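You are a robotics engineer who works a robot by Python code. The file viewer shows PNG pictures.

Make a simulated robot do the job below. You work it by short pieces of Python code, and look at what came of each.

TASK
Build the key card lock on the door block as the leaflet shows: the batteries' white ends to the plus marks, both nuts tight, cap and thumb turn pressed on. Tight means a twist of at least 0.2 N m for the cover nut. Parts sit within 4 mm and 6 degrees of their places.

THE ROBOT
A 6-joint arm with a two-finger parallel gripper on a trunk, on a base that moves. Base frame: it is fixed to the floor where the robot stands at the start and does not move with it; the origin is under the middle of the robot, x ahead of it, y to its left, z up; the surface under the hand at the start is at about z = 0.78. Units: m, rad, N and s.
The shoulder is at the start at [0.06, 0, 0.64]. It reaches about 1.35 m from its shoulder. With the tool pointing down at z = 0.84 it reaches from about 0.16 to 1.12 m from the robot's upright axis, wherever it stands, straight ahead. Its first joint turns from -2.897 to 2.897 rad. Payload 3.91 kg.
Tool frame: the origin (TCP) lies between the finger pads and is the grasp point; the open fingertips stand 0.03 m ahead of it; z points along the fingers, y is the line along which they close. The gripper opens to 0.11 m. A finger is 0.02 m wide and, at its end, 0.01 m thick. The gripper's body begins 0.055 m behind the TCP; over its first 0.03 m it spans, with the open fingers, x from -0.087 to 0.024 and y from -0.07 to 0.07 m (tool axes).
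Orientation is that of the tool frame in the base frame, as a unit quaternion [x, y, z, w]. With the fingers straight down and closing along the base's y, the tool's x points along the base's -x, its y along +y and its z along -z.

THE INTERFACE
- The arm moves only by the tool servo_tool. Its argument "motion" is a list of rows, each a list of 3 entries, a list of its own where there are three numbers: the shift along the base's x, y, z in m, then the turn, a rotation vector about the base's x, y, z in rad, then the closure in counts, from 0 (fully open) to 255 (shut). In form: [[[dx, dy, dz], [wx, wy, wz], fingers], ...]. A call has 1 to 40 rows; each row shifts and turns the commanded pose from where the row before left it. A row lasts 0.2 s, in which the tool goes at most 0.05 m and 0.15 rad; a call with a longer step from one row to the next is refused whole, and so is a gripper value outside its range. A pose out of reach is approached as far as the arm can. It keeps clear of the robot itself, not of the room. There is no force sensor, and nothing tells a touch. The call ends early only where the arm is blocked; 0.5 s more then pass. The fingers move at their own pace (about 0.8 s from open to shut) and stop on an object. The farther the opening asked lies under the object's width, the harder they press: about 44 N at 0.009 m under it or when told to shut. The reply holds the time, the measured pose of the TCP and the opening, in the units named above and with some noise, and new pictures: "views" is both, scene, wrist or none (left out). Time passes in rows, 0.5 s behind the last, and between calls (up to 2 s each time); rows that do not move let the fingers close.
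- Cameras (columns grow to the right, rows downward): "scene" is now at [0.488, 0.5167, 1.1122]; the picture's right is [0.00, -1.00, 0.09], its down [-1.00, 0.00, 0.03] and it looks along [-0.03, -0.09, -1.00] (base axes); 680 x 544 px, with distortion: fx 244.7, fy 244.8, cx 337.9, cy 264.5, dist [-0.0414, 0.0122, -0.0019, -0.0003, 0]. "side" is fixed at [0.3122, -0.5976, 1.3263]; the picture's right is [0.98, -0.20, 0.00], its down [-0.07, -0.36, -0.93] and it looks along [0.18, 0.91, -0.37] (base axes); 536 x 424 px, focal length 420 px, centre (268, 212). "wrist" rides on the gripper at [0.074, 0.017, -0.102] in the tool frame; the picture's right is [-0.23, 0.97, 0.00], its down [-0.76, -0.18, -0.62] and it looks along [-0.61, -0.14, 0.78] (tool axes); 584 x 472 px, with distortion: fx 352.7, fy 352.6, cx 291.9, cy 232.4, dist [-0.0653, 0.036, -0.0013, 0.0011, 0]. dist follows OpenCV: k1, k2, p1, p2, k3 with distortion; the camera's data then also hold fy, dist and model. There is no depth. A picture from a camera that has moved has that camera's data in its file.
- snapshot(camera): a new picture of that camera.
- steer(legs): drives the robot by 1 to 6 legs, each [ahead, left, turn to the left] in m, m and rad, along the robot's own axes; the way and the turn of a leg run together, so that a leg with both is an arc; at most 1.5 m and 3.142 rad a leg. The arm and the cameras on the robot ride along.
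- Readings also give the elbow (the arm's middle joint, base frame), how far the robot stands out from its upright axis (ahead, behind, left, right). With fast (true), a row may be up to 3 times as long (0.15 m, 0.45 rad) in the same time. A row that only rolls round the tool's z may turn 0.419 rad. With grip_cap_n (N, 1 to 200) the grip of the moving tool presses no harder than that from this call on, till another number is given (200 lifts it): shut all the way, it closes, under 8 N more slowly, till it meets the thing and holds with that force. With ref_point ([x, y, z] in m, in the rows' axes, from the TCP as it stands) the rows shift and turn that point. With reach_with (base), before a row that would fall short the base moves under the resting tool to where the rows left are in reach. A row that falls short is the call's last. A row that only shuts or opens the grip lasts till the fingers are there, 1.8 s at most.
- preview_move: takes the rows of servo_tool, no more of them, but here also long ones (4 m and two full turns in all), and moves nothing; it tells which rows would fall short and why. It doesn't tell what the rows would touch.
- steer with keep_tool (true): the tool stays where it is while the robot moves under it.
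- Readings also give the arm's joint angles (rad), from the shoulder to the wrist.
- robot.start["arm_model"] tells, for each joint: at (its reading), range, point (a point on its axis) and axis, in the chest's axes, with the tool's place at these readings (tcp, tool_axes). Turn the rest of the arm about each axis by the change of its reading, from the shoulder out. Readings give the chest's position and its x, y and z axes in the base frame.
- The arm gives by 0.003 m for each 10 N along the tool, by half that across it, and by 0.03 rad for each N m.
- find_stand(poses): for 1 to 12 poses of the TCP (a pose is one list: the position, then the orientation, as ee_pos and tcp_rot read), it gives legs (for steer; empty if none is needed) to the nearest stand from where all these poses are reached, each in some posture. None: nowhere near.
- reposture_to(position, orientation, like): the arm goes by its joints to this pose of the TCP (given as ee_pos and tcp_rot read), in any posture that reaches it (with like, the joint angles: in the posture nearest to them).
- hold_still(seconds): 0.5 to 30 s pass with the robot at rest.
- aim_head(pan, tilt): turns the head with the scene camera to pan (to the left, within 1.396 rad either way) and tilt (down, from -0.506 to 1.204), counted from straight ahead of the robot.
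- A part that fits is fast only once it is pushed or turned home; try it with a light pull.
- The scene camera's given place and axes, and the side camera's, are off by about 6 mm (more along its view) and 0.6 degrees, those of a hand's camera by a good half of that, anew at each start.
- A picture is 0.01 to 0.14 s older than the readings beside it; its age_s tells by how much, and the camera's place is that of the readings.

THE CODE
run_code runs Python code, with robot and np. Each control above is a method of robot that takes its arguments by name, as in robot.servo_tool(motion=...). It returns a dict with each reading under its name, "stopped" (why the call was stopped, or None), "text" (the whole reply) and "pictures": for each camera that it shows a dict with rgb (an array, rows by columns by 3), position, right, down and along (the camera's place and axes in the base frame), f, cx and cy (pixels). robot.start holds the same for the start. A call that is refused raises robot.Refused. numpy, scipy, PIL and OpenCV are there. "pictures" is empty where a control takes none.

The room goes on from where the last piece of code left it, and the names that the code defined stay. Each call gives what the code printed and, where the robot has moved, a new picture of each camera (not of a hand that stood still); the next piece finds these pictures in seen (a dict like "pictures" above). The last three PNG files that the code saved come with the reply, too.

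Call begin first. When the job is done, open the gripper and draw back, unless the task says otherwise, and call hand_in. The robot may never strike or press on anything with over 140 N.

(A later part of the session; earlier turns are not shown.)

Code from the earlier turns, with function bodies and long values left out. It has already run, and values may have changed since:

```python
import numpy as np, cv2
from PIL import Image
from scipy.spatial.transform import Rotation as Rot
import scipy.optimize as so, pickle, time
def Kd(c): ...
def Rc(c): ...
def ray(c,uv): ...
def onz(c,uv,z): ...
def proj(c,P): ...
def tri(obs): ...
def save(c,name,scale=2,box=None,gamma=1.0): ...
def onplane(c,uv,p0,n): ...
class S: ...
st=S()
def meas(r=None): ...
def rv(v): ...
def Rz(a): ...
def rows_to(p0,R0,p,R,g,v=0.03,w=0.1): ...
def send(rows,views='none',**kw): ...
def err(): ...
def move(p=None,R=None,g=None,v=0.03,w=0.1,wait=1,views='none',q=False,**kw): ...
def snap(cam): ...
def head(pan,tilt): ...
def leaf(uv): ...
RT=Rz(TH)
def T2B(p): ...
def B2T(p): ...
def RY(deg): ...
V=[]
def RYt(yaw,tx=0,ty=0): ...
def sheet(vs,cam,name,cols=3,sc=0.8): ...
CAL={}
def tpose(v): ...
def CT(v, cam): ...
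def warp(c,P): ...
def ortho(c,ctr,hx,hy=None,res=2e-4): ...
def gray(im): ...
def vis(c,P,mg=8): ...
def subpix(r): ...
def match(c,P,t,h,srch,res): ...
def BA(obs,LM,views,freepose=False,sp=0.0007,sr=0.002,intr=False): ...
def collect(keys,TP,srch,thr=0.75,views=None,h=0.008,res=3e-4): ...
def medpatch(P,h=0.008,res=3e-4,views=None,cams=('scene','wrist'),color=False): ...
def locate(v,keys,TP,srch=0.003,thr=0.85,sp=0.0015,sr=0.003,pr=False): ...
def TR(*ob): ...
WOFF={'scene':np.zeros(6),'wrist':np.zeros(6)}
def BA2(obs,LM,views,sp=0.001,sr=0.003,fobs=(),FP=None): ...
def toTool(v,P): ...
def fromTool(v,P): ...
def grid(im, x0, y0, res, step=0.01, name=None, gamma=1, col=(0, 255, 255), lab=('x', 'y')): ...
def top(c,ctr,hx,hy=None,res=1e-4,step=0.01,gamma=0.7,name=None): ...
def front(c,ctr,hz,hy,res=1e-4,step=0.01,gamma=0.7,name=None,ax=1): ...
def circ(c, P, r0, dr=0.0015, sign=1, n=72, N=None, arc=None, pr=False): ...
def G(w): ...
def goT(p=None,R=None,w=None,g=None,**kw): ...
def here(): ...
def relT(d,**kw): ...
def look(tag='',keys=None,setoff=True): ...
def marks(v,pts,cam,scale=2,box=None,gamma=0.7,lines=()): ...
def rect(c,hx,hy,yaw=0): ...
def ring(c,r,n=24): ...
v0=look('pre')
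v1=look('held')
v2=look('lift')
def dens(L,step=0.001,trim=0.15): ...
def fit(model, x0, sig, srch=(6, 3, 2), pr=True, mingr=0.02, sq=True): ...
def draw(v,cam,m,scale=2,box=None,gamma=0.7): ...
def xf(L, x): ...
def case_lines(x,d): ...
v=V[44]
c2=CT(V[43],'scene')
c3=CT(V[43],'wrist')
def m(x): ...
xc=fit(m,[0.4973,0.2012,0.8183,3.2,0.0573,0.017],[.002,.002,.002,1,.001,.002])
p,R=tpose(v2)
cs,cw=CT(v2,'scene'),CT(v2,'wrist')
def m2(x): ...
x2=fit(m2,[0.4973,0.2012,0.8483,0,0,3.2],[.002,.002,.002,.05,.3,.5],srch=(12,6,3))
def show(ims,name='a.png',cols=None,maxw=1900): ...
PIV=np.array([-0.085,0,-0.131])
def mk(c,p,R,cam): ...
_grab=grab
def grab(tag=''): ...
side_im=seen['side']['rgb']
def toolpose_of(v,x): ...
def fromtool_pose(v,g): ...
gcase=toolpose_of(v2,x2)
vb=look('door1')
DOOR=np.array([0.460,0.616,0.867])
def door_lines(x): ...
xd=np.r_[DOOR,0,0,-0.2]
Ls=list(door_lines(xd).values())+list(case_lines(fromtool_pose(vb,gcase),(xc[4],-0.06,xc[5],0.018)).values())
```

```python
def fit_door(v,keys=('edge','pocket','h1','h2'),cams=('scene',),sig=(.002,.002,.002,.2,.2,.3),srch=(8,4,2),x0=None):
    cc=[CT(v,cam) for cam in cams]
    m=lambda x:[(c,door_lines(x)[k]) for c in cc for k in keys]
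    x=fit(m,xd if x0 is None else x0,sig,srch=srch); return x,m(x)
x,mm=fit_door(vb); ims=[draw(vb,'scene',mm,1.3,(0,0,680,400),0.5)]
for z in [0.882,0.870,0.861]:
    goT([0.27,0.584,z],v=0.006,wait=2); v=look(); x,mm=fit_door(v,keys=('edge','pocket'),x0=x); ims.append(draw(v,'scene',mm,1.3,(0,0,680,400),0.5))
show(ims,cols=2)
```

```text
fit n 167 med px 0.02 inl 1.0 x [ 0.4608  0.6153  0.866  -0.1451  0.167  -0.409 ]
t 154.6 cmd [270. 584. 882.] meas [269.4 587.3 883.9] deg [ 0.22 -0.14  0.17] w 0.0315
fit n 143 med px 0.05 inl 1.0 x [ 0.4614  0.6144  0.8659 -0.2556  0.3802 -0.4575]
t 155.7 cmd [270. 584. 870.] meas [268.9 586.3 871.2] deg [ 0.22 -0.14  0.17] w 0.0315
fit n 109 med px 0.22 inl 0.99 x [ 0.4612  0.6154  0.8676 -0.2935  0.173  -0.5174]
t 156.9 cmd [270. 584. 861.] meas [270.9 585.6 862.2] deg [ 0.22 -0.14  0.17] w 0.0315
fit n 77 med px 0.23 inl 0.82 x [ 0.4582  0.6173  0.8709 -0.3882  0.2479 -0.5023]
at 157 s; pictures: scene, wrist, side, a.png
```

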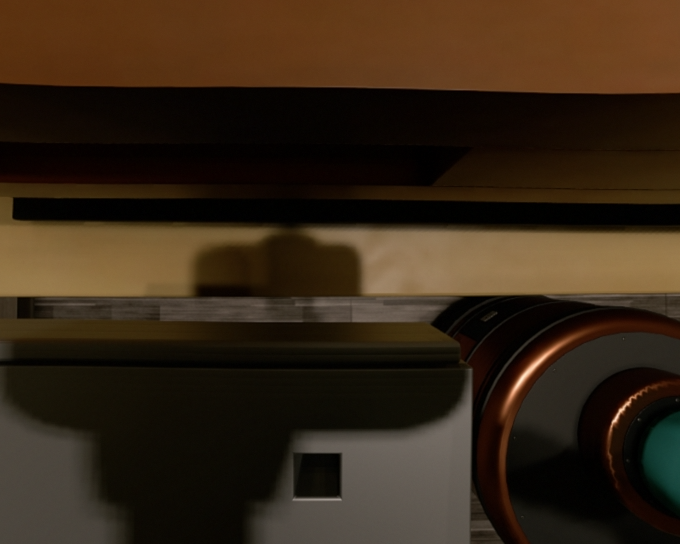

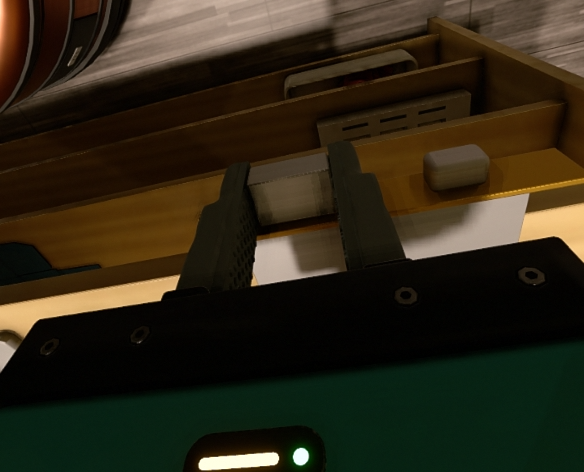

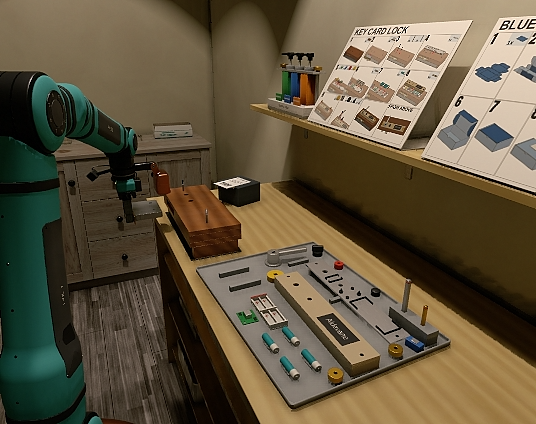

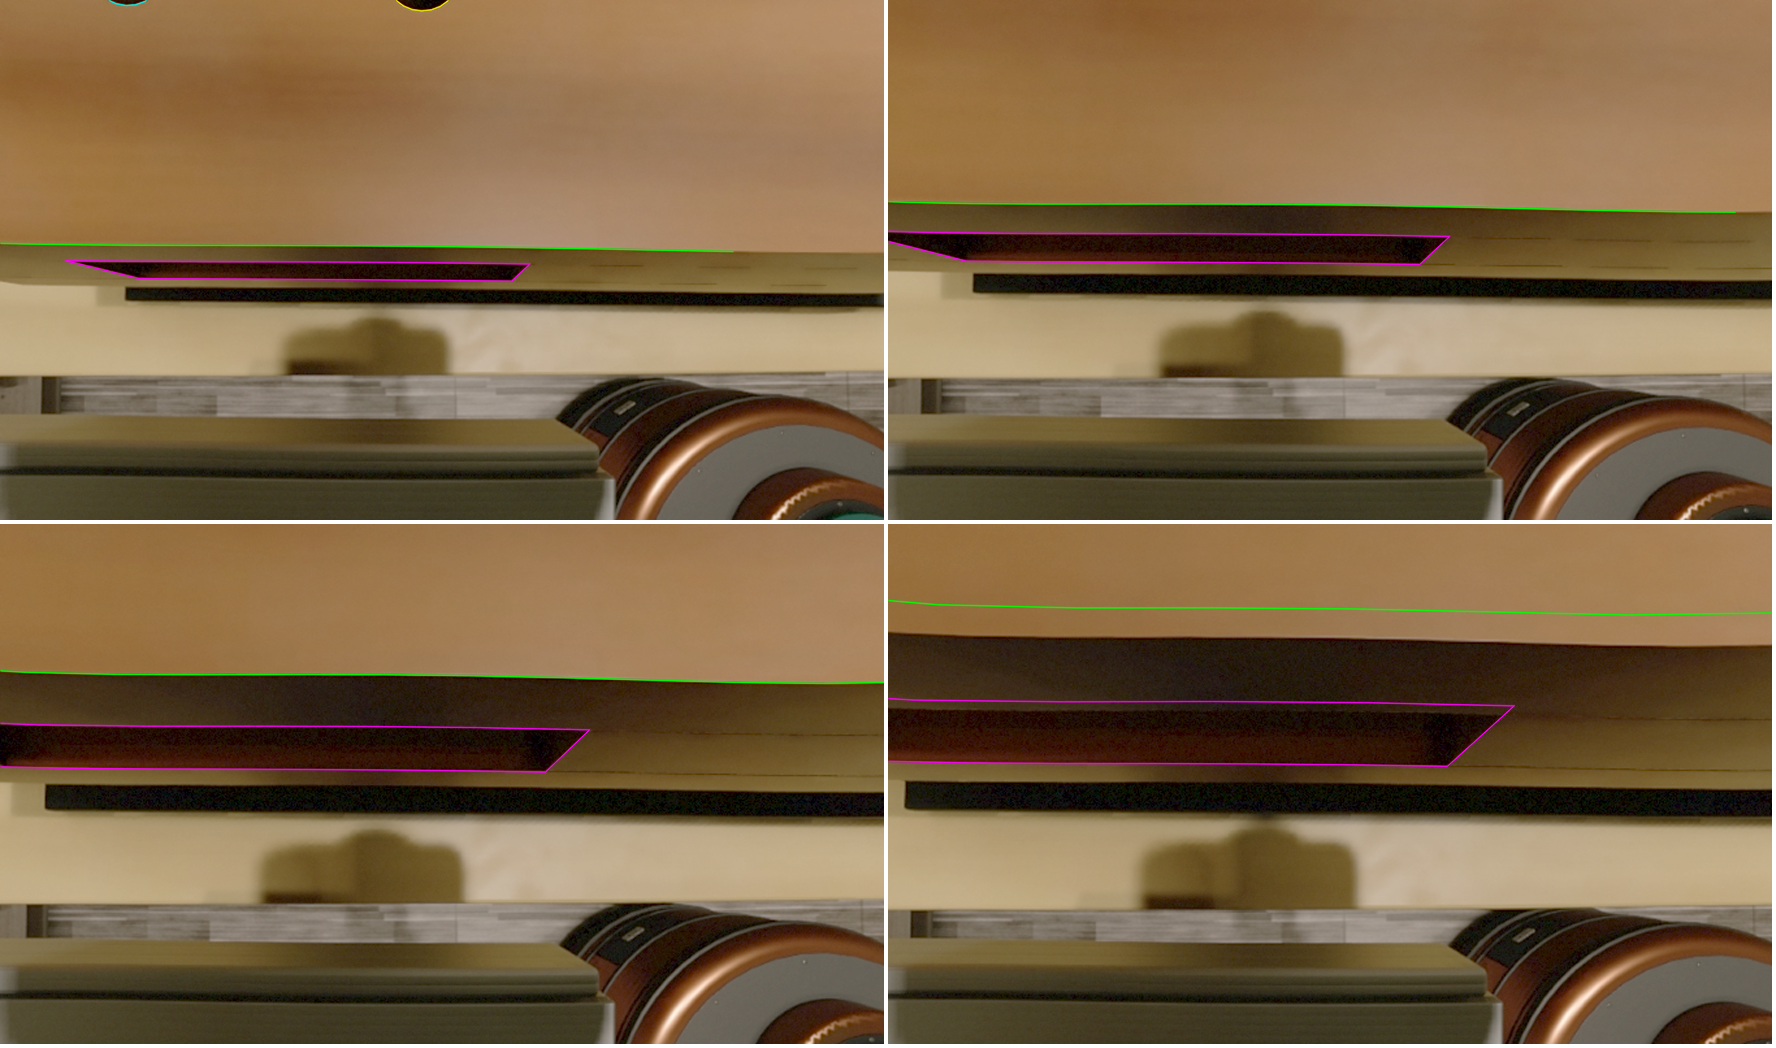

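```python
x,mm=fit_door(v,keys=('edge','pocket'),x0=np.array([0.4605,0.6145,0.866,-0.2,0.2,-0.45]),srch=(8,4,2),sig=(.002,.002,.002,.1,.1,.3))
cs=CT(v,'scene'); xk0=fromtool_pose(v,gcase)
def m3(x):
    D=case_lines(x,(xc[4],-0.06,xc[5],0.018)); return [(cs,D['h2']),(cs,D['r']),(cs,D['n'])]
xk=fit(m3,xk0,[.001,.001,.0005,.2,.2,.5]); print(xk0)
# pocket's mouth corner versus the case's right side
mouth=xf([[-0.06,-0.059,-0.0225],[-0.06,0,-0.0225]],x); nose=xf([[0.018,-0.0577,-0.009],[0.018,0,-0.009]],xk)
print(mouth,nose,(mouth-nose)*1e3)
show([draw(v,'scene',mm+m3(xk),2,None,0.5)])
```

```text
fit n 96 med px 0.2 inl 0.95 x [ 0.4598  0.6154  0.8662 -0.2204  0.1455 -0.4943]
fit n 67 med px 0.23 inl 0.69 x [ 0.3449  0.6151  0.854   0.1404 -0.2551 -0.1848]
[ 0.345   0.6152  0.8539 -0.0061 -0.331  -0.3819]
[[0.3992 0.5569 0.8441]
 [0.3997 0.6159 0.8439]] [[0.3627 0.5574 0.8449]
 [0.3629 0.6151 0.8451]] [[36.4726 -0.5328 -0.8315]
 [36.7954  0.765  -1.201 ]]
at 157 s; pictures: a.png
```

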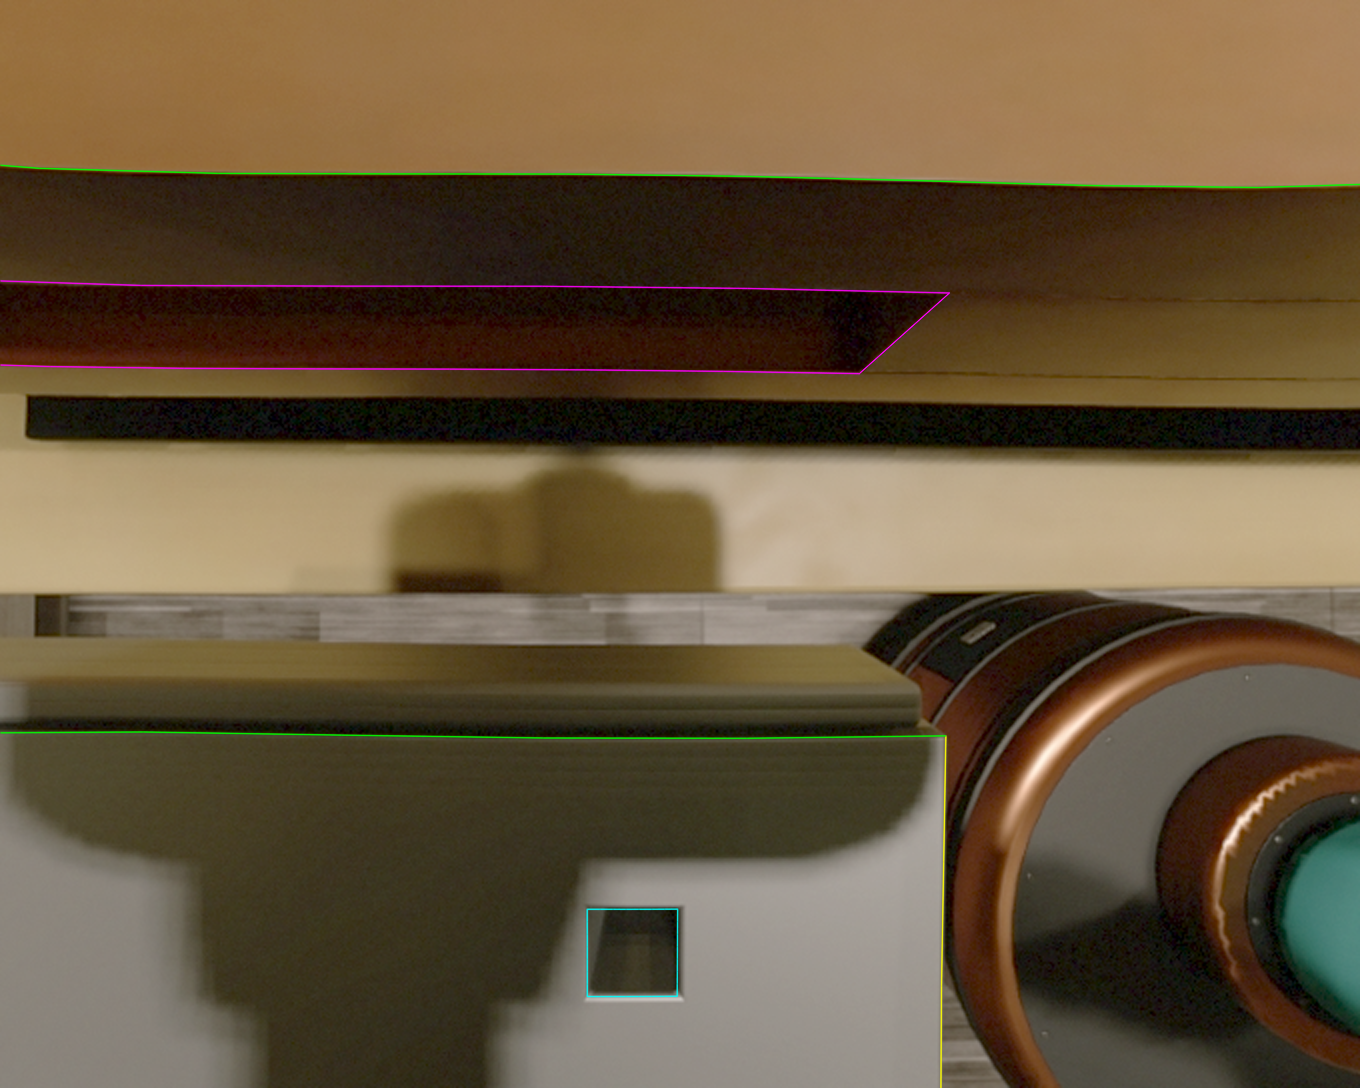

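```python
xdoor=x.copy()
goT([0.282,0.5846,0.8601],RY(-0.2),v=0.004,wait=2); v=look()
x,mm=fit_door(v,keys=('edge','pocket'),x0=xdoor,srch=(10,4,2),sig=(.002,.002,.0007,.1,.1,.3))
gcase2=toolpose_of(V[-2],xk)
xk=fromtool_pose(v,gcase2)
mouth=xf([[-0.06,0,-0.0225]],x); nose=xf([[0.018,0,-0.009]],xk); print((mouth-nose)*1e3,x[3:],xk[3:])
show([draw(v,'scene',mm+m3(xk),1.5,None,0.5)])
```

```text
t 158.5 cmd [282.  584.6 860.1] meas [282.5 586.3 863.1] deg [ 0.22 -0.14  0.37] w 0.0315
fit n 83 med px 0.22 inl 0.75 x [ 0.4593  0.6187  0.8669 -0.2301  0.1836 -0.4907]
[[24.1865  3.7289  0.4051]] [-0.2301  0.1836 -0.4907] [ 0.14   -0.2553 -0.3848]
at 159 s; pictures: scene, wrist, side, a.png
```

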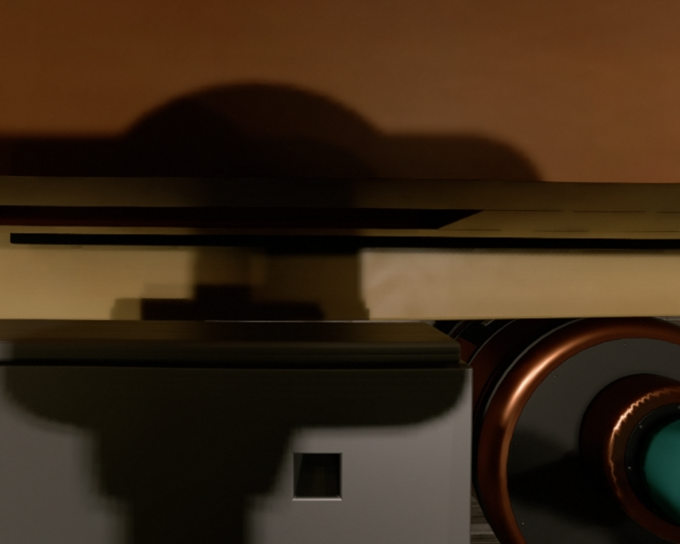

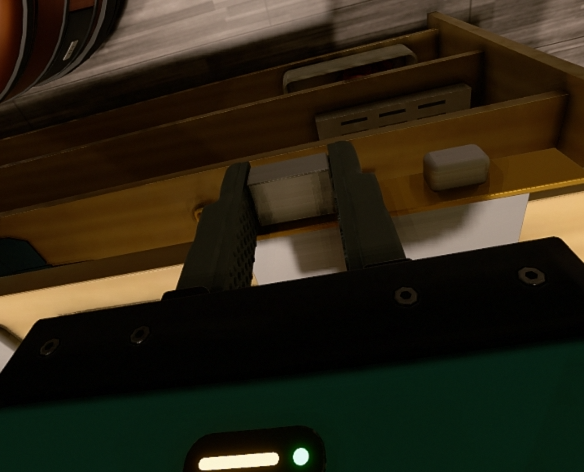

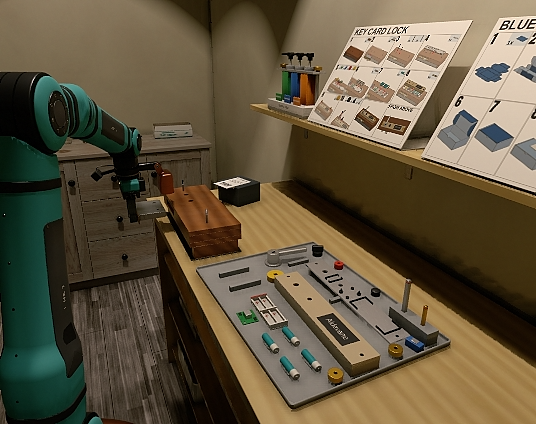

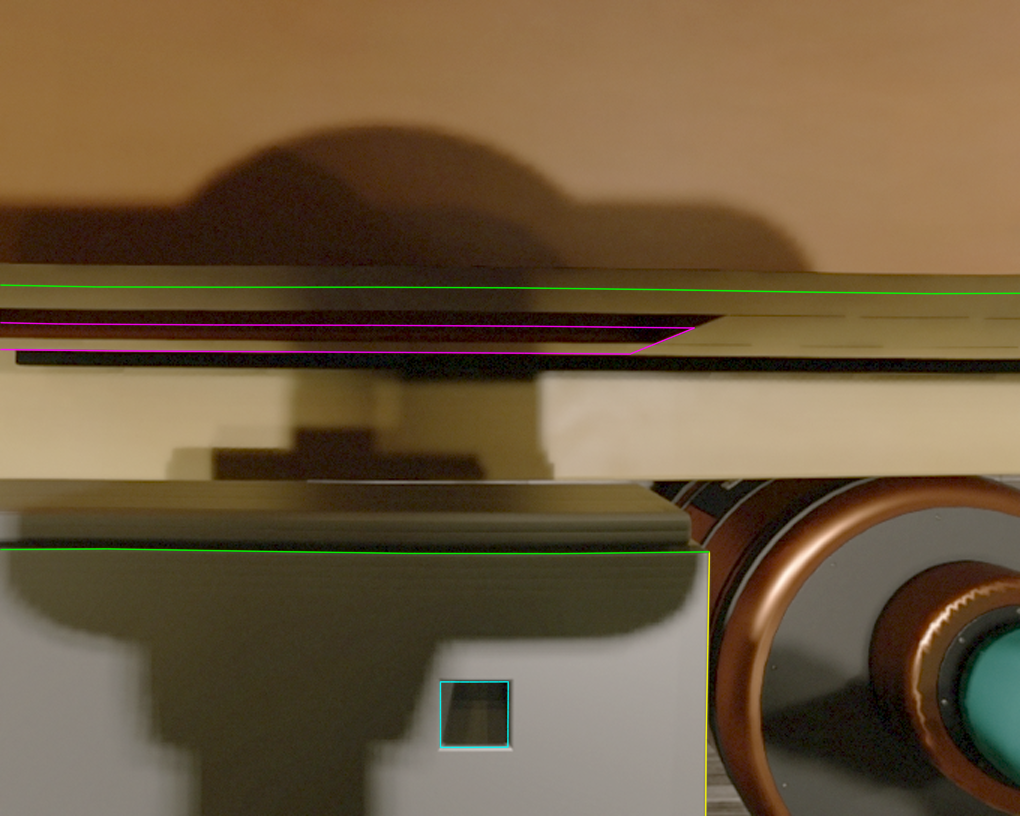

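```python
import itertools
def coarse(model,x0,rng,step=0.0004):
    # grid search over a shift of the whole model; rng: half ranges (x,y,z); x[:3] must be the position
    m=model(np.array(x0,float)); Gs={}
    grid_=np.array(list(itertools.product(*[np.arange(-r,r+1e-9,step) if r else [0.] for r in rng]))); sc=np.zeros(len(grid_))
    for c,L in m:
        if id(c['rgb']) not in Gs:
            im=cv2.GaussianBlur(np.log(c['rgb'].astype(np.float32)+12),(0,0),1.0); Gs[id(c['rgb'])]=(cv2.Sobel(im,cv2.CV_32F,1,0)/8,cv2.Sobel(im,cv2.CV_32F,0,1)/8)
        gx,gy=Gs[id(c['rgb'])]; P,Tn=dens(L); t=proj(c,P+1e-4*Tn)-proj(c,P); t/=np.linalg.norm(t,axis=1,keepdims=True)+1e-12
        for a in range(0,len(grid_),20000):
            uv=proj(c,(P[None]+grid_[a:a+20000,None]).reshape(-1,3)).reshape(-1,len(P),2).astype(np.float32)
            g=-cv2.remap(gx,uv[...,0],uv[...,1],cv2.INTER_LINEAR)*t[None,:,1:2]+cv2.remap(gy,uv[...,0],uv[...,1],cv2.INTER_LINEAR)*t[None,:,0:1]
            sc[a:a+20000]+=np.tanh(np.linalg.norm(g,axis=2)/0.12).sum(1)
    x=np.array(x0,float); x[:3]+=grid_[sc.argmax()]; return x
def fit_door(v,keys=('edge','pocket','h1','h2'),cams=('scene',),sig=(.002,.002,.002,.2,.2,.3),x0=None,rng=(.003,.003,.002)):
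    cc=[CT(v,cam) for cam in cams]
    m=lambda x:[(c,door_lines(x)[k]) for c in cc for k in keys]
    x=coarse(m,xd if x0 is None else x0,rng); x=fit(m,x,sig,srch=(3,2)); return x,m(x)
x,mm=fit_door(v,keys=('edge','pocket'),x0=xdoor,sig=(.002,.002,.0007,.1,.1,.3),rng=(.003,.003,.0016))
mouth=xf([[-0.06,0,-0.0225]],x); nose=xf([[0.018,0,-0.009]],xk); print((mouth-nose)*1e3,x[3:],xk[3:])
cs=CT(v,'scene')
show([draw(v,'scene',mm+m3(xk),1.5,None,0.5)])
```

```text
fit n 94 med px 0.07 inl 0.97 x [ 0.461   0.6145  0.8665 -0.2491  0.1448 -0.6191]
[[25.8955 -0.2917 -0.0127]] [-0.2491  0.1448 -0.6191] [ 0.14   -0.2553 -0.3848]
at 159 s; pictures: a.png
```

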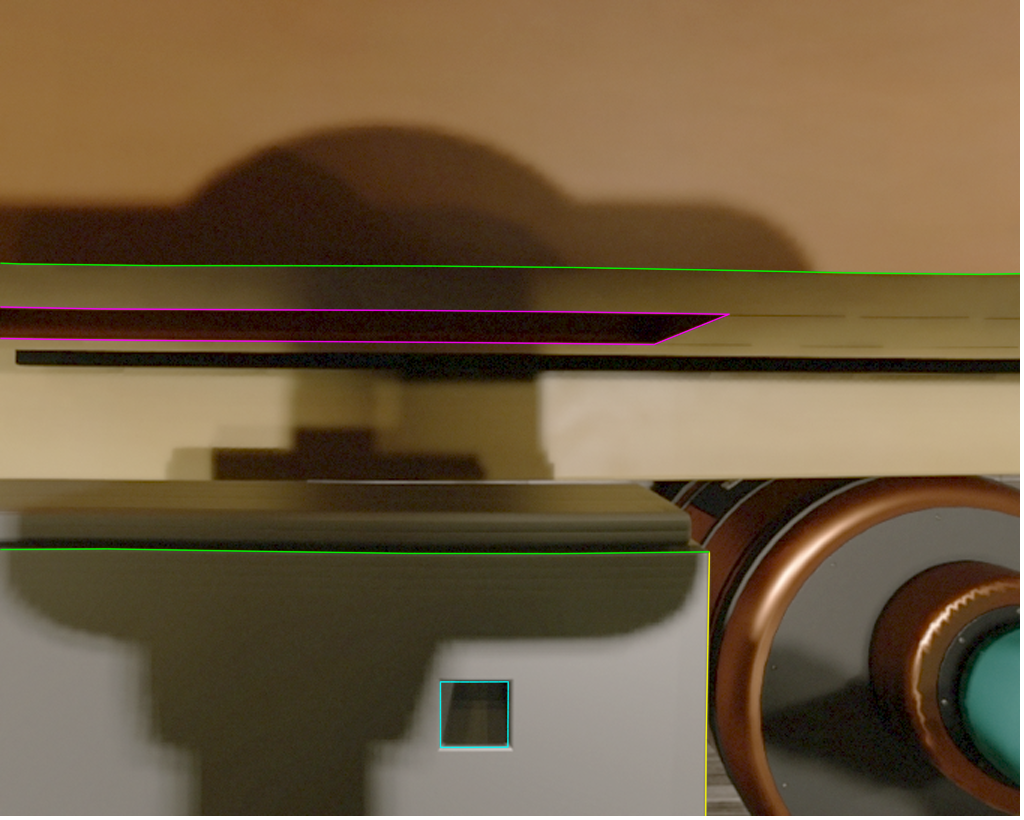

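```python
xdoor=x.copy(); ims=[]
for d in [0.0245,0.005]:
    relT([d,-0.007*d,0],v=0.003,wait=2); v=look()
    x,mm=fit_door(v,keys=('edge','h2'),x0=xdoor,sig=(.003,.001,.0005,.1,.1,.3),rng=(.004,0,0))
    ims.append(draw(v,'scene',mm,1.3,None,0.5))
    if x[0]-xdoor[0]>0.002: print('lagging'); break
show(ims)
```

```text
t 161.1 cmd [306.5 584.4 860.1] meas [307.3 585.4 861.2] deg [ 0.22 -0.14  0.37] w 0.0315
fit n 26 med px 0.13 inl 0.96 x [ 0.4611  0.6145  0.8665 -0.2418  0.145  -0.5033]
t 162.3 cmd [311.5 584.4 860.1] meas [311.4 585.3 861.8] deg [ 0.22 -0.14  0.37] w 0.0315
fit n 26 med px 0.19 inl 1.0 x [ 0.4608  0.6145  0.8665 -0.2367  0.145  -0.4752]
at 163 s; pictures: scene, wrist, side, a.png
```

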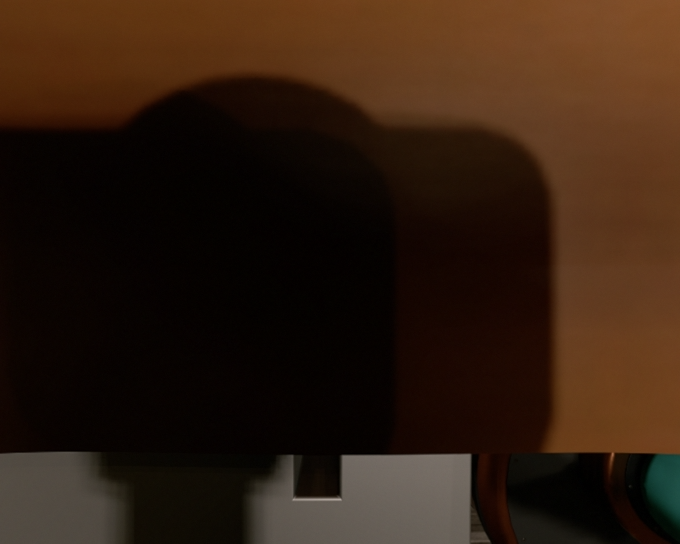

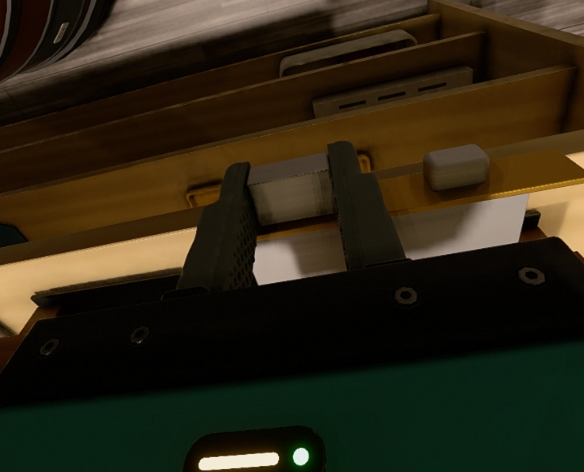

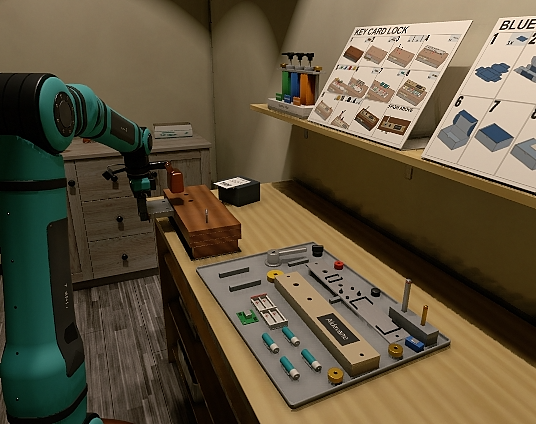

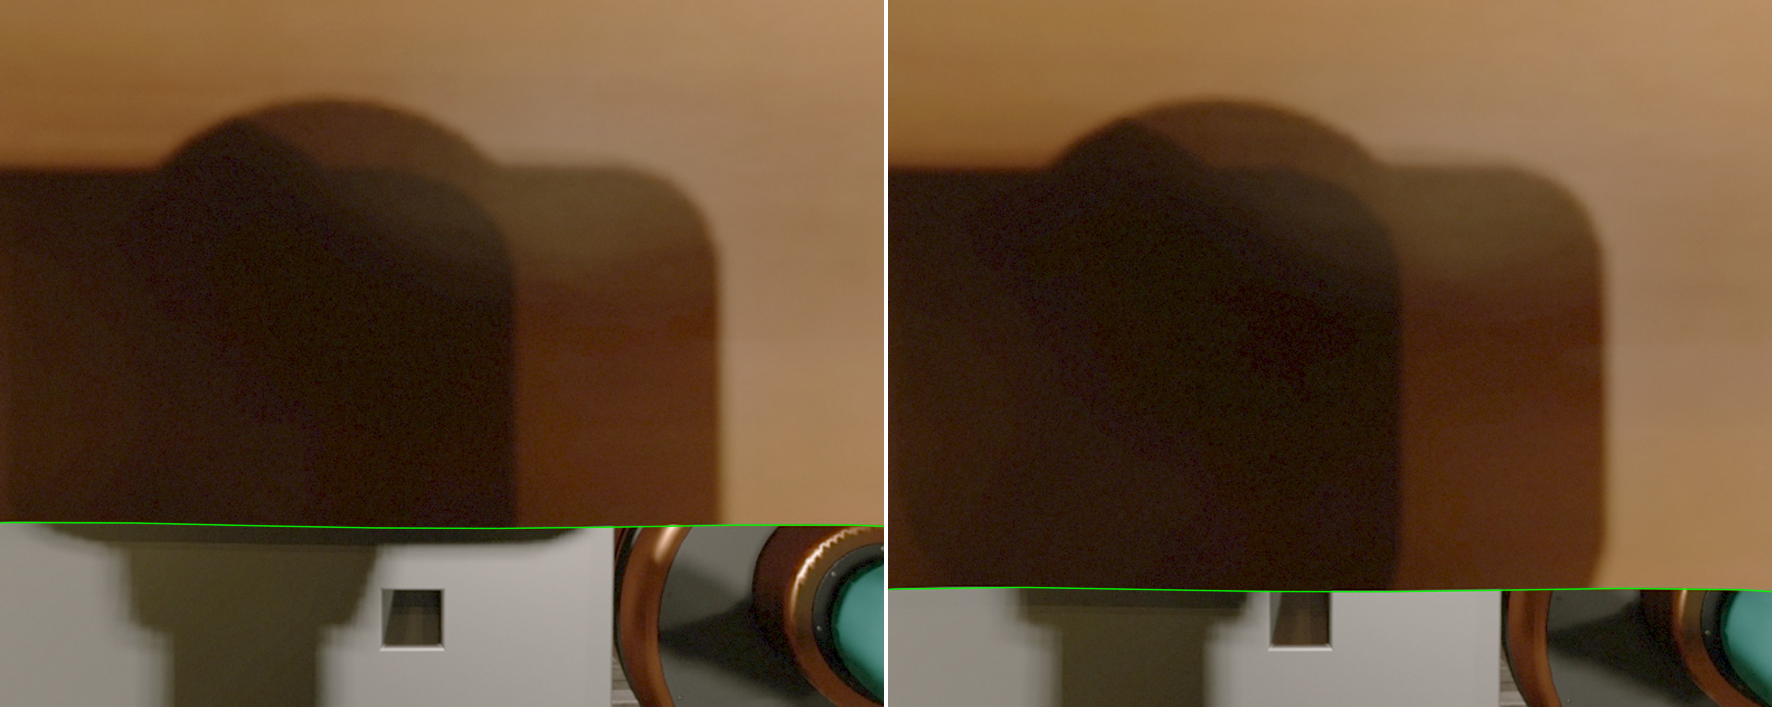

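```python
def lag(): return B2T(np.array(st.r['ee_pos']))-here()
for d in [0.012,0.02,0.02,0.0195]:
    relT([d,-0.007*d,0],v=0.004,wait=1)
    if lag()[0]<-0.003: print('lagging'); break
v=look()
L=list(door_lines(xdoor).values())
show([marks(v,[],'scene',1.3,gamma=0.4,lines=L),marks(v,[],'wrist',1.7,(0,0,584,330),gamma=0.5,lines=L)])
```

```text
t 163.8 cmd [323.5 584.3 860.1] meas [323.2 585.2 862.3] deg [ 0.22 -0.14  0.37] w 0.0315
t 165.3 cmd [343.5 584.2 860.1] meas [343.8 585.8 863.7] deg [ 0.22 -0.14  0.37] w 0.0315
t 167.6 cmd [363.5 584.  860.1] meas [363.  584.2 864.7] deg [ 0.22 -0.14  0.6 ] w 0.0315
t 169.1 cmd [383.  583.9 860.1] meas [383.4 584.9 862.1] deg [ 0.33 -0.15  0.02] w 0.0315
at 169 s; pictures: scene, wrist, side, a.png
```

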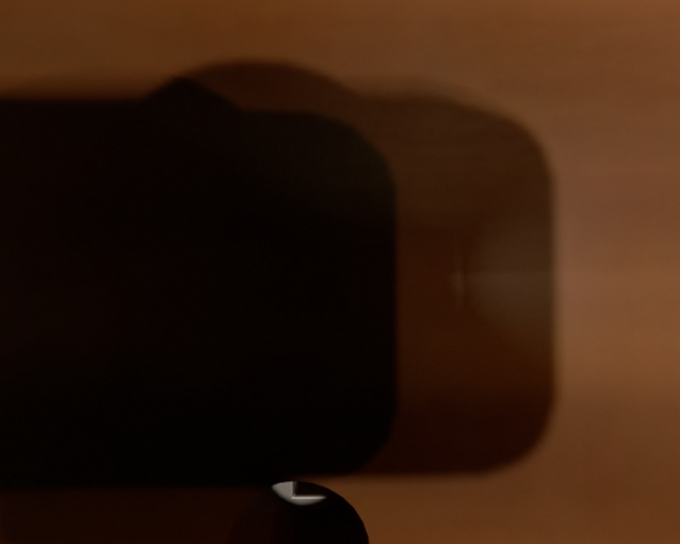

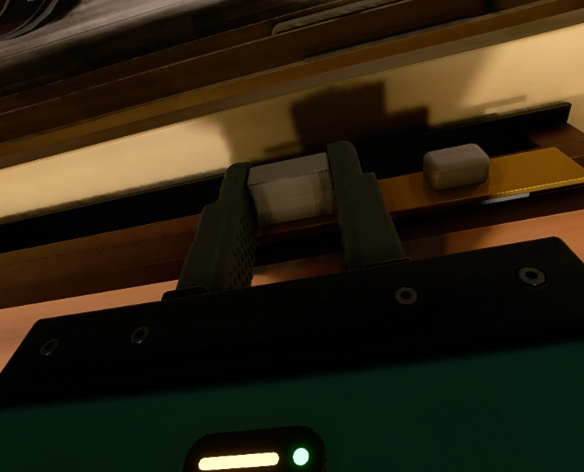

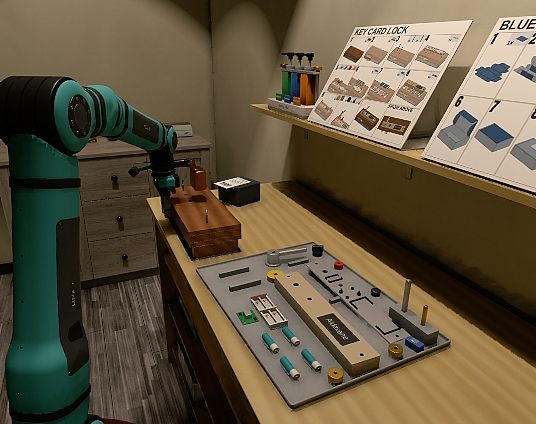

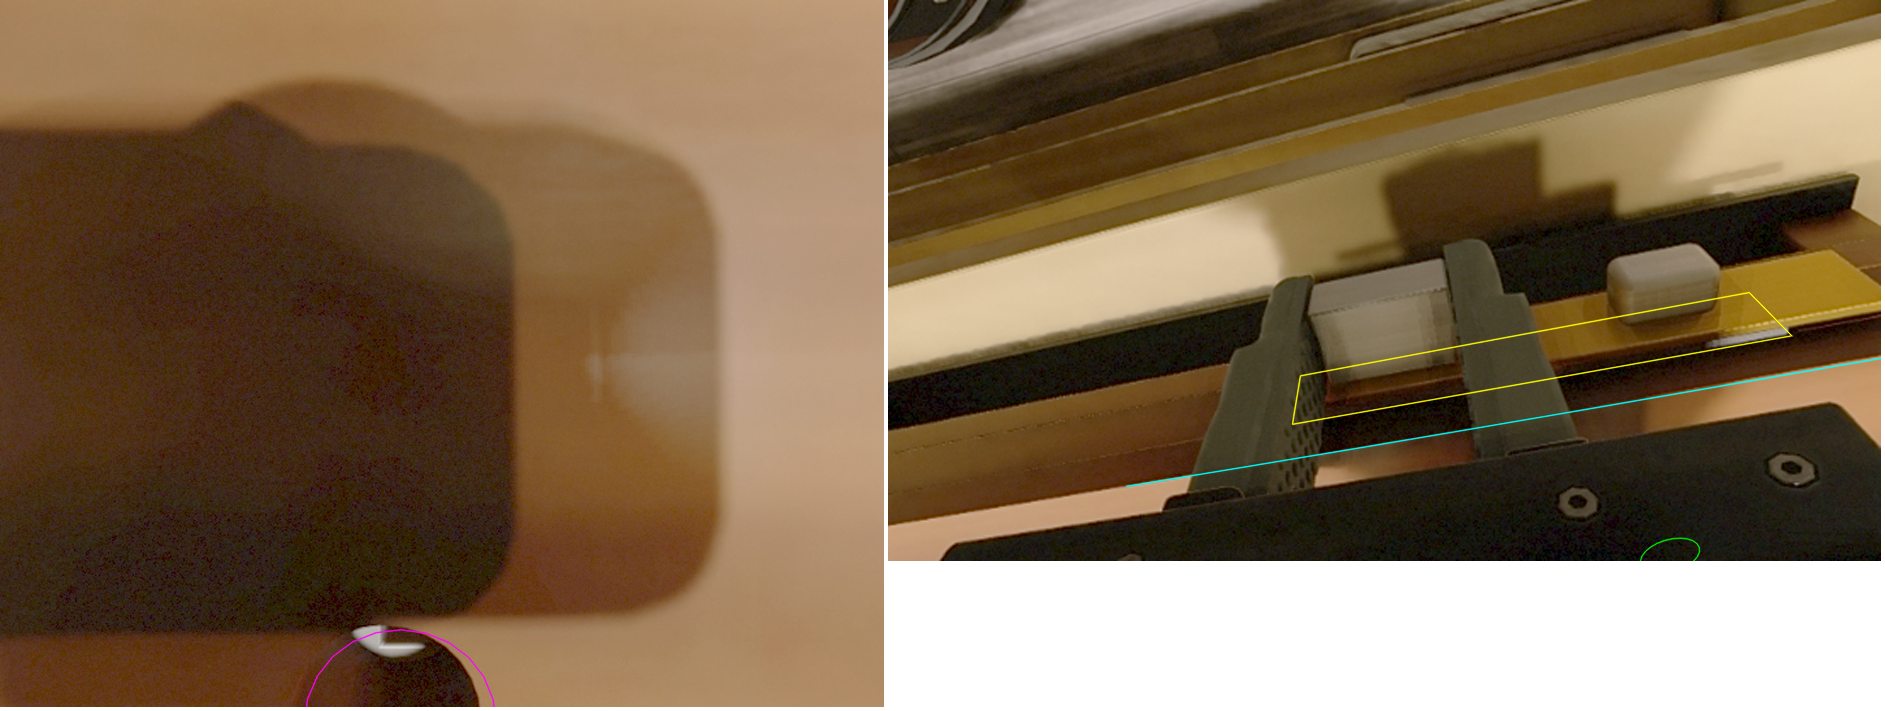

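```python
relT([0.0045,0.0007,-0.0005],v=0.0015,wait=2); va=look()
relT([-0.0005,0,0],wait=1)
goT(w=0.046,wait=2)
relT([-0.004,0,0.06],v=0.015,wait=0)
head(0,0.45)
ims=[marks(va,[],'wrist',1.5,(0,0,584,330),gamma=0.5)]
VH=[]
for y in [0.584,0.648]:
    goT([0.395,y,0.93],RY(0),wait=2,v=0.015); v=look('holes'); VH.append(v)
    x,mm=fit_door(v,keys=('h1','h2','edge'),cams=('scene','wrist'))
    v['xd']=x
    ims.append(top(CT(v,'scene'),[x[0],y,x[2]-0.0145],0.014,res=4e-5,step=0.005,gamma=0.4))
show(ims,cols=2)
```

```text
t 170.6 cmd [387.5 584.6 859.6] meas [385.7 585.7 862.7] deg [ 0.34 -0.04  0.13] w 0.0315
t 171.4 cmd [387.  584.6 859.6] meas [385.7 585.7 862.7] deg [ 0.34 -0.04  0.13] w 0.0315
t 172.4 cmd [387.  584.6 859.6] meas [388.1 584.3 863.1] deg [ 0.24  0.09 -0.09] w 0.0466
t 174.0 cmd [383.  584.6 919.6] meas [383.2 585.9 922.2] deg [0.35 0.08 0.02] w 0.0466
t 176.1 cmd [395. 584. 930.] meas [395.9 583.8 931.3] deg [0.25 0.2  0.05] w 0.0466
fit n 336 med px 0.22 inl 0.93 x [ 0.4596  0.617   0.8666 -0.0757  0.002  -0.1431]
t 177.9 cmd [395. 648. 930.] meas [396.4 647.5 932.3] deg [0.25 0.2  0.05] w 0.0466
fit n 337 med px 0.19 inl 0.86 x [ 0.4604  0.6171  0.8663 -0.1362 -0.1903 -0.223 ]
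at 178 s; pictures: scene, wrist, side, a.png
```

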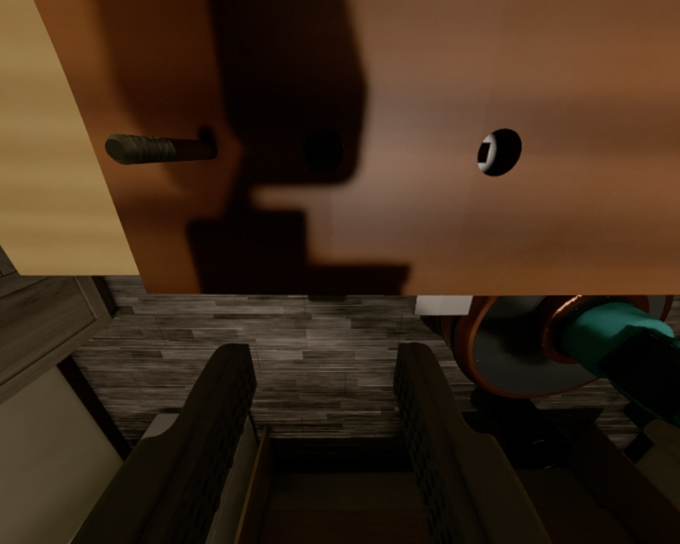

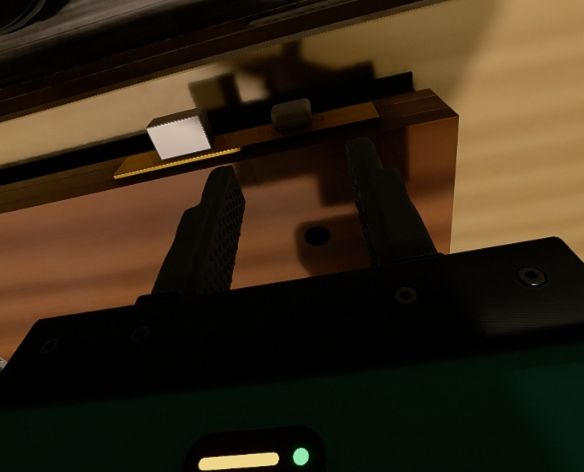

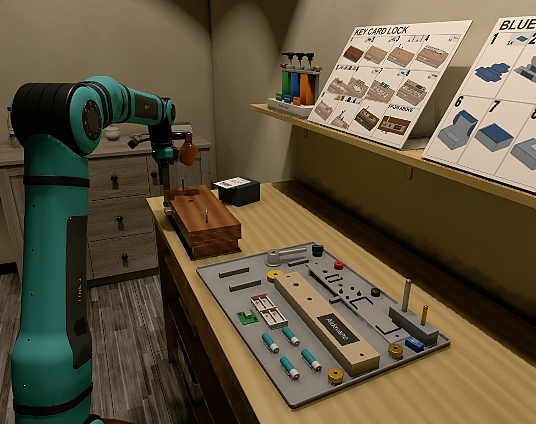

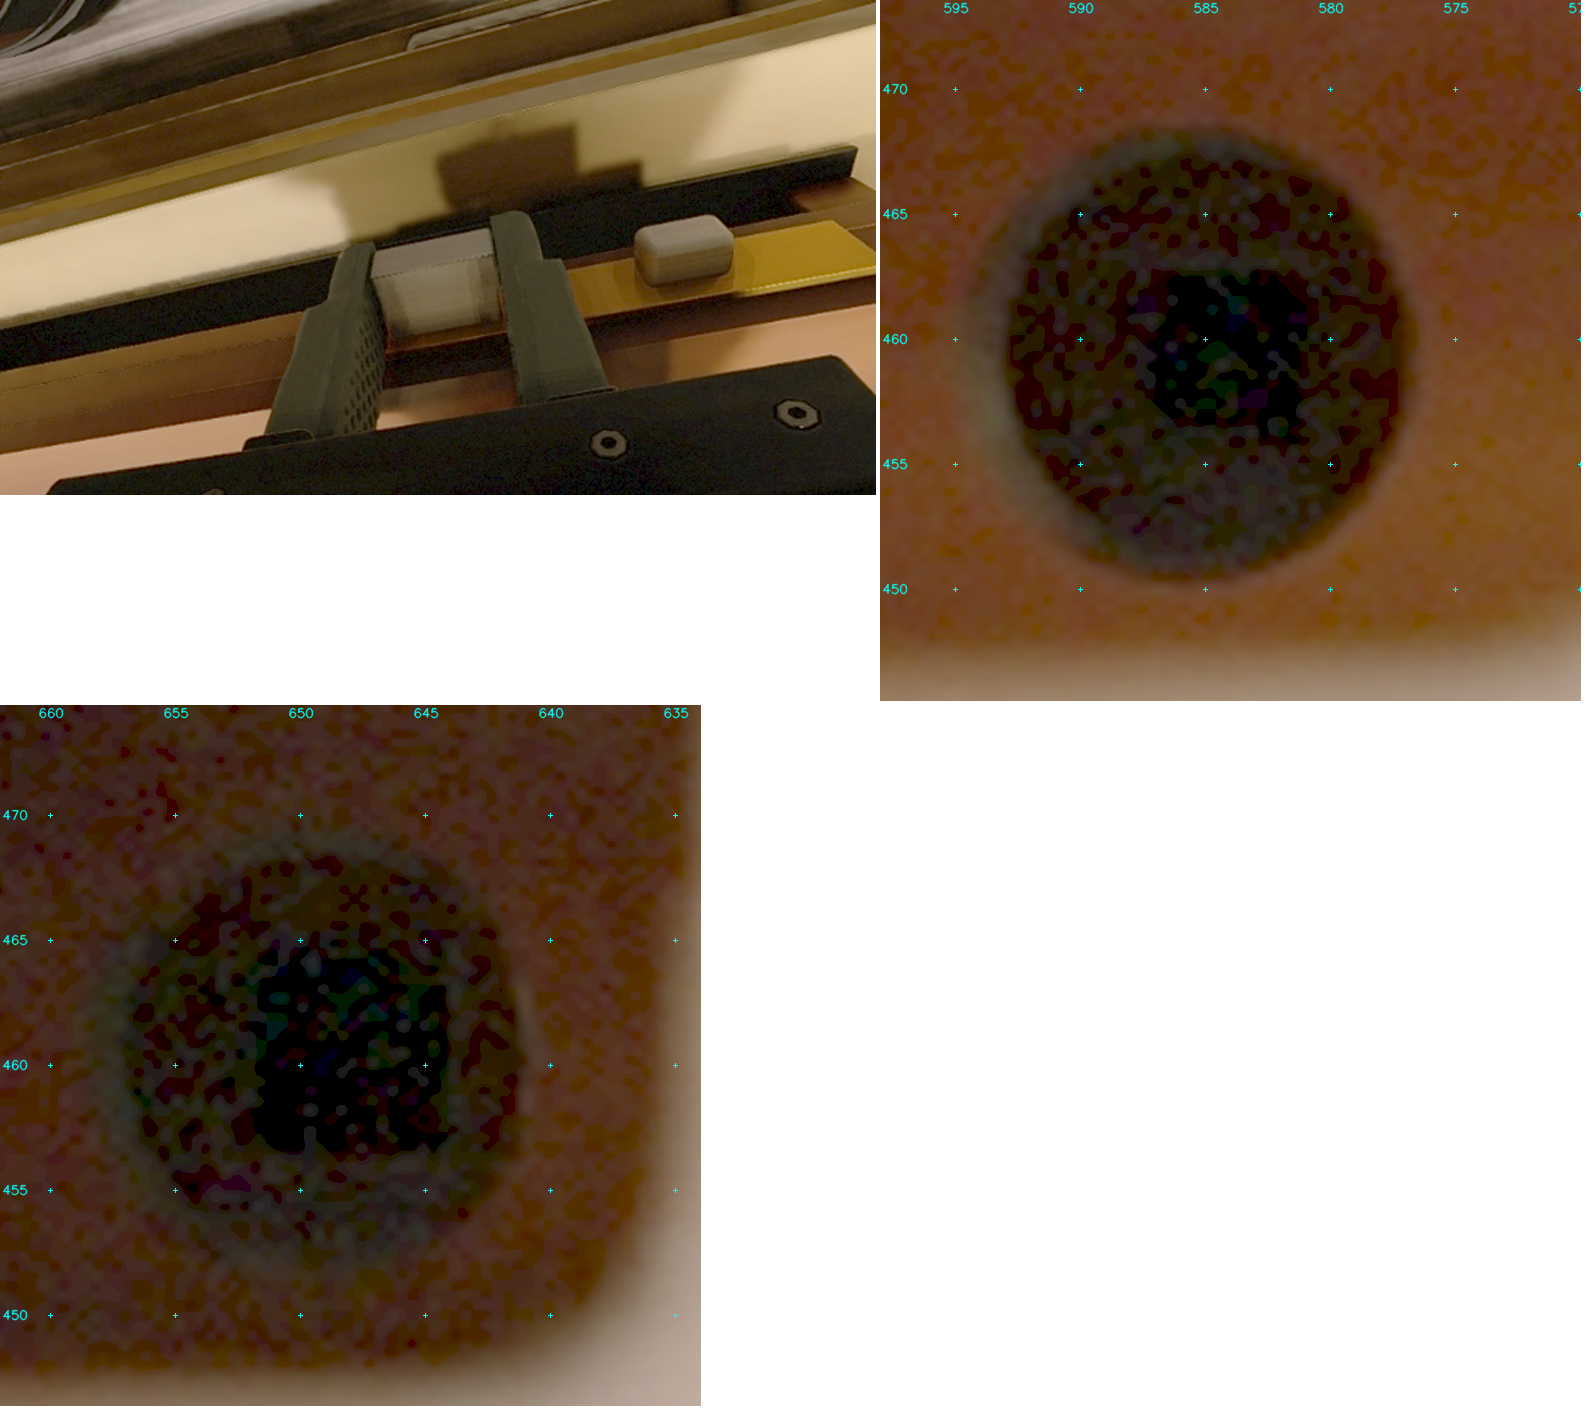

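```python
def lookn(n=6,tag='',cams=('scene','wrist')):
    v=look(tag)
    for cam in cams:
        ims=[v[cam]['rgb'].astype(np.float32)]+[snap(cam)['rgb'].astype(np.float32) for _ in range(n-1)]
        v[cam]['rgb']=np.mean(ims,0).astype(np.float32)
    return v
def sq_off(v,j,cam='scene'):
    x,mm=fit_door(v,keys=('h1','h2','edge'),cams=('scene','wrist')); c=CT(v,cam)
    h=xf([[0,0.032 if j==1 else -0.032,-0.0145]],x)[0]; a=0.0045 if j==1 else 0.0035
    m=lambda y:[(c,rect([y[0],y[1],h[2]],y[2],y[2],x[5]))]
    y=fit(m,[h[0],h[1]-0.0008,a],[.002,.002,.0003],srch=(3,2))
    print('square hole minus round hole, mm',np.round((y[:2]-h[:2])*1e3,2),y[2]*2e3)
    return draw(v,cam,m(y),8,'auto',0.4)
ims=[]
for y,j in [(0.640,1),(0.576,2)]:
    goT([0.395,y,0.93],RY(0),wait=2,v=0.015); v=lookn(8,cams=('scene',)); ims.append(sq_off(v,j))
show(ims)
```

```text
t 178.9 cmd [395. 640. 930.] meas [394.3 639.7 933.7] deg [ 0.35  0.08 -0.07] w 0.0466
fit n 336 med px 0.21 inl 0.89 x [ 0.4603  0.6172  0.8658 -0.1089 -0.1454 -0.2118]
fit n 43 med px 0.36 inl 0.91 x [0.4606 0.6483 0.0043]
square hole minus round hole, mm [ 0.07 -0.86] 8.50077934069896
t 180.8 cmd [395. 576. 930.] meas [394.7 576.1 933. ] deg [ 0.35  0.08 -0.07] w 0.0466
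fit n 338 med px 0.23 inl 0.94 x [ 0.4608  0.6175  0.8657 -0.086  -0.0369 -0.135 ]
fit n 31 med px 0.1 inl 0.94 x [0.4607 0.5844 0.0032]
square hole minus round hole, mm [ 0.04 -0.99] 6.3051720843923045
at 181 s; pictures: scene, wrist, side, a.png
```

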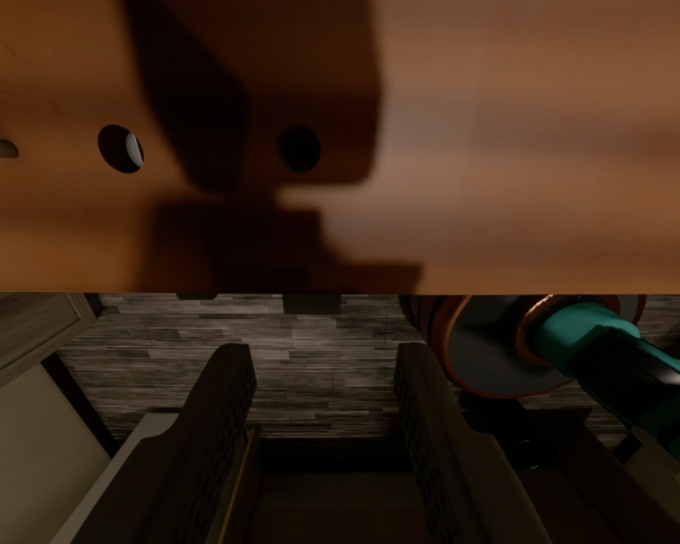

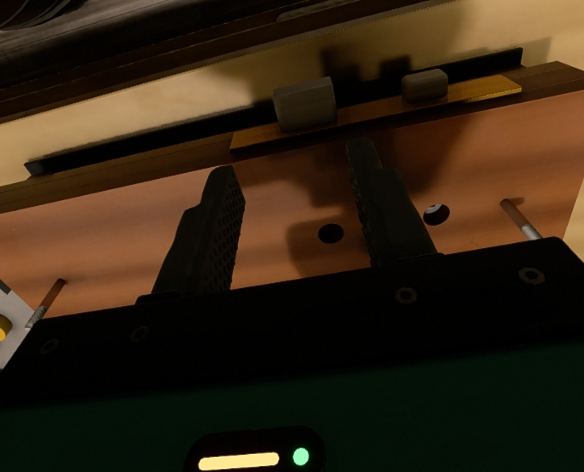

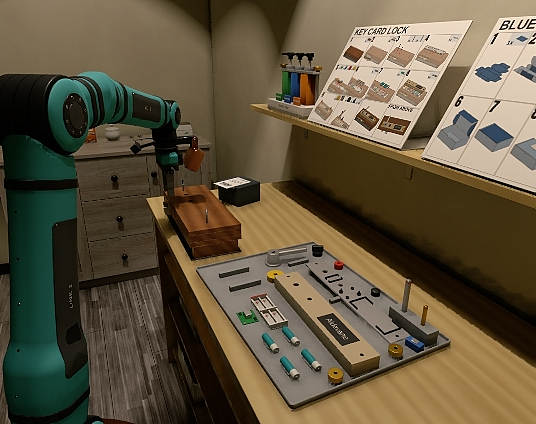

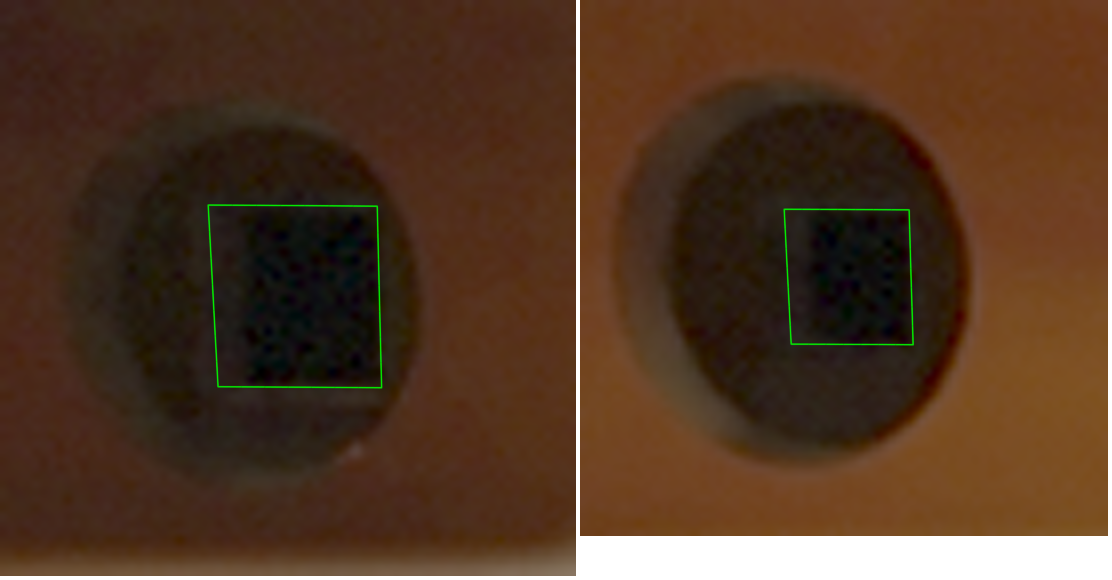

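```python
goT([0.384,0.5855,0.90],RY(-0.2),v=0.012,wait=0)
goT([0.3845,0.5858,0.862],v=0.008,wait=2)
for it in range(4):
    v=lookn(3,cams=('scene',)); x,mm=fit_door(v,keys=('h2','edge'),cams=('scene','wrist'),sig=(.002,.002,.002,.1,.1,.2))
    h=xf([[0,-0.032,0]],x)[0]; e=h[1]+0.0008-here()[1]; print('err y',e*1e3,'x gap',(h[0]-here()[0])*1e3)
    if abs(e)<0.0003: break
    relT([0,e,0],wait=1)
show([draw(v,'scene',mm,1.3,None,0.4),draw(v,'wrist',mm,1.5,(0,0,584,330),0.5)])
```

```text
t 182.1 cmd [384.  585.5 900. ] meas [383.3 584.1 903.5] deg [ 0.34 -0.04 -0.09] w 0.0466
t 183.9 cmd [384.5 585.8 862. ] meas [385.9 585.7 863.1] deg [ 0.34 -0.04  0.02] w 0.0466
fit n 177 med px 0.27 inl 0.69 x [ 0.4602  0.6172  0.8668 -0.1018  0.0673 -0.3592]
err y 0.193324006818818 x gap 75.53363244124567
at 184 s; pictures: scene, wrist, side, a.png
```

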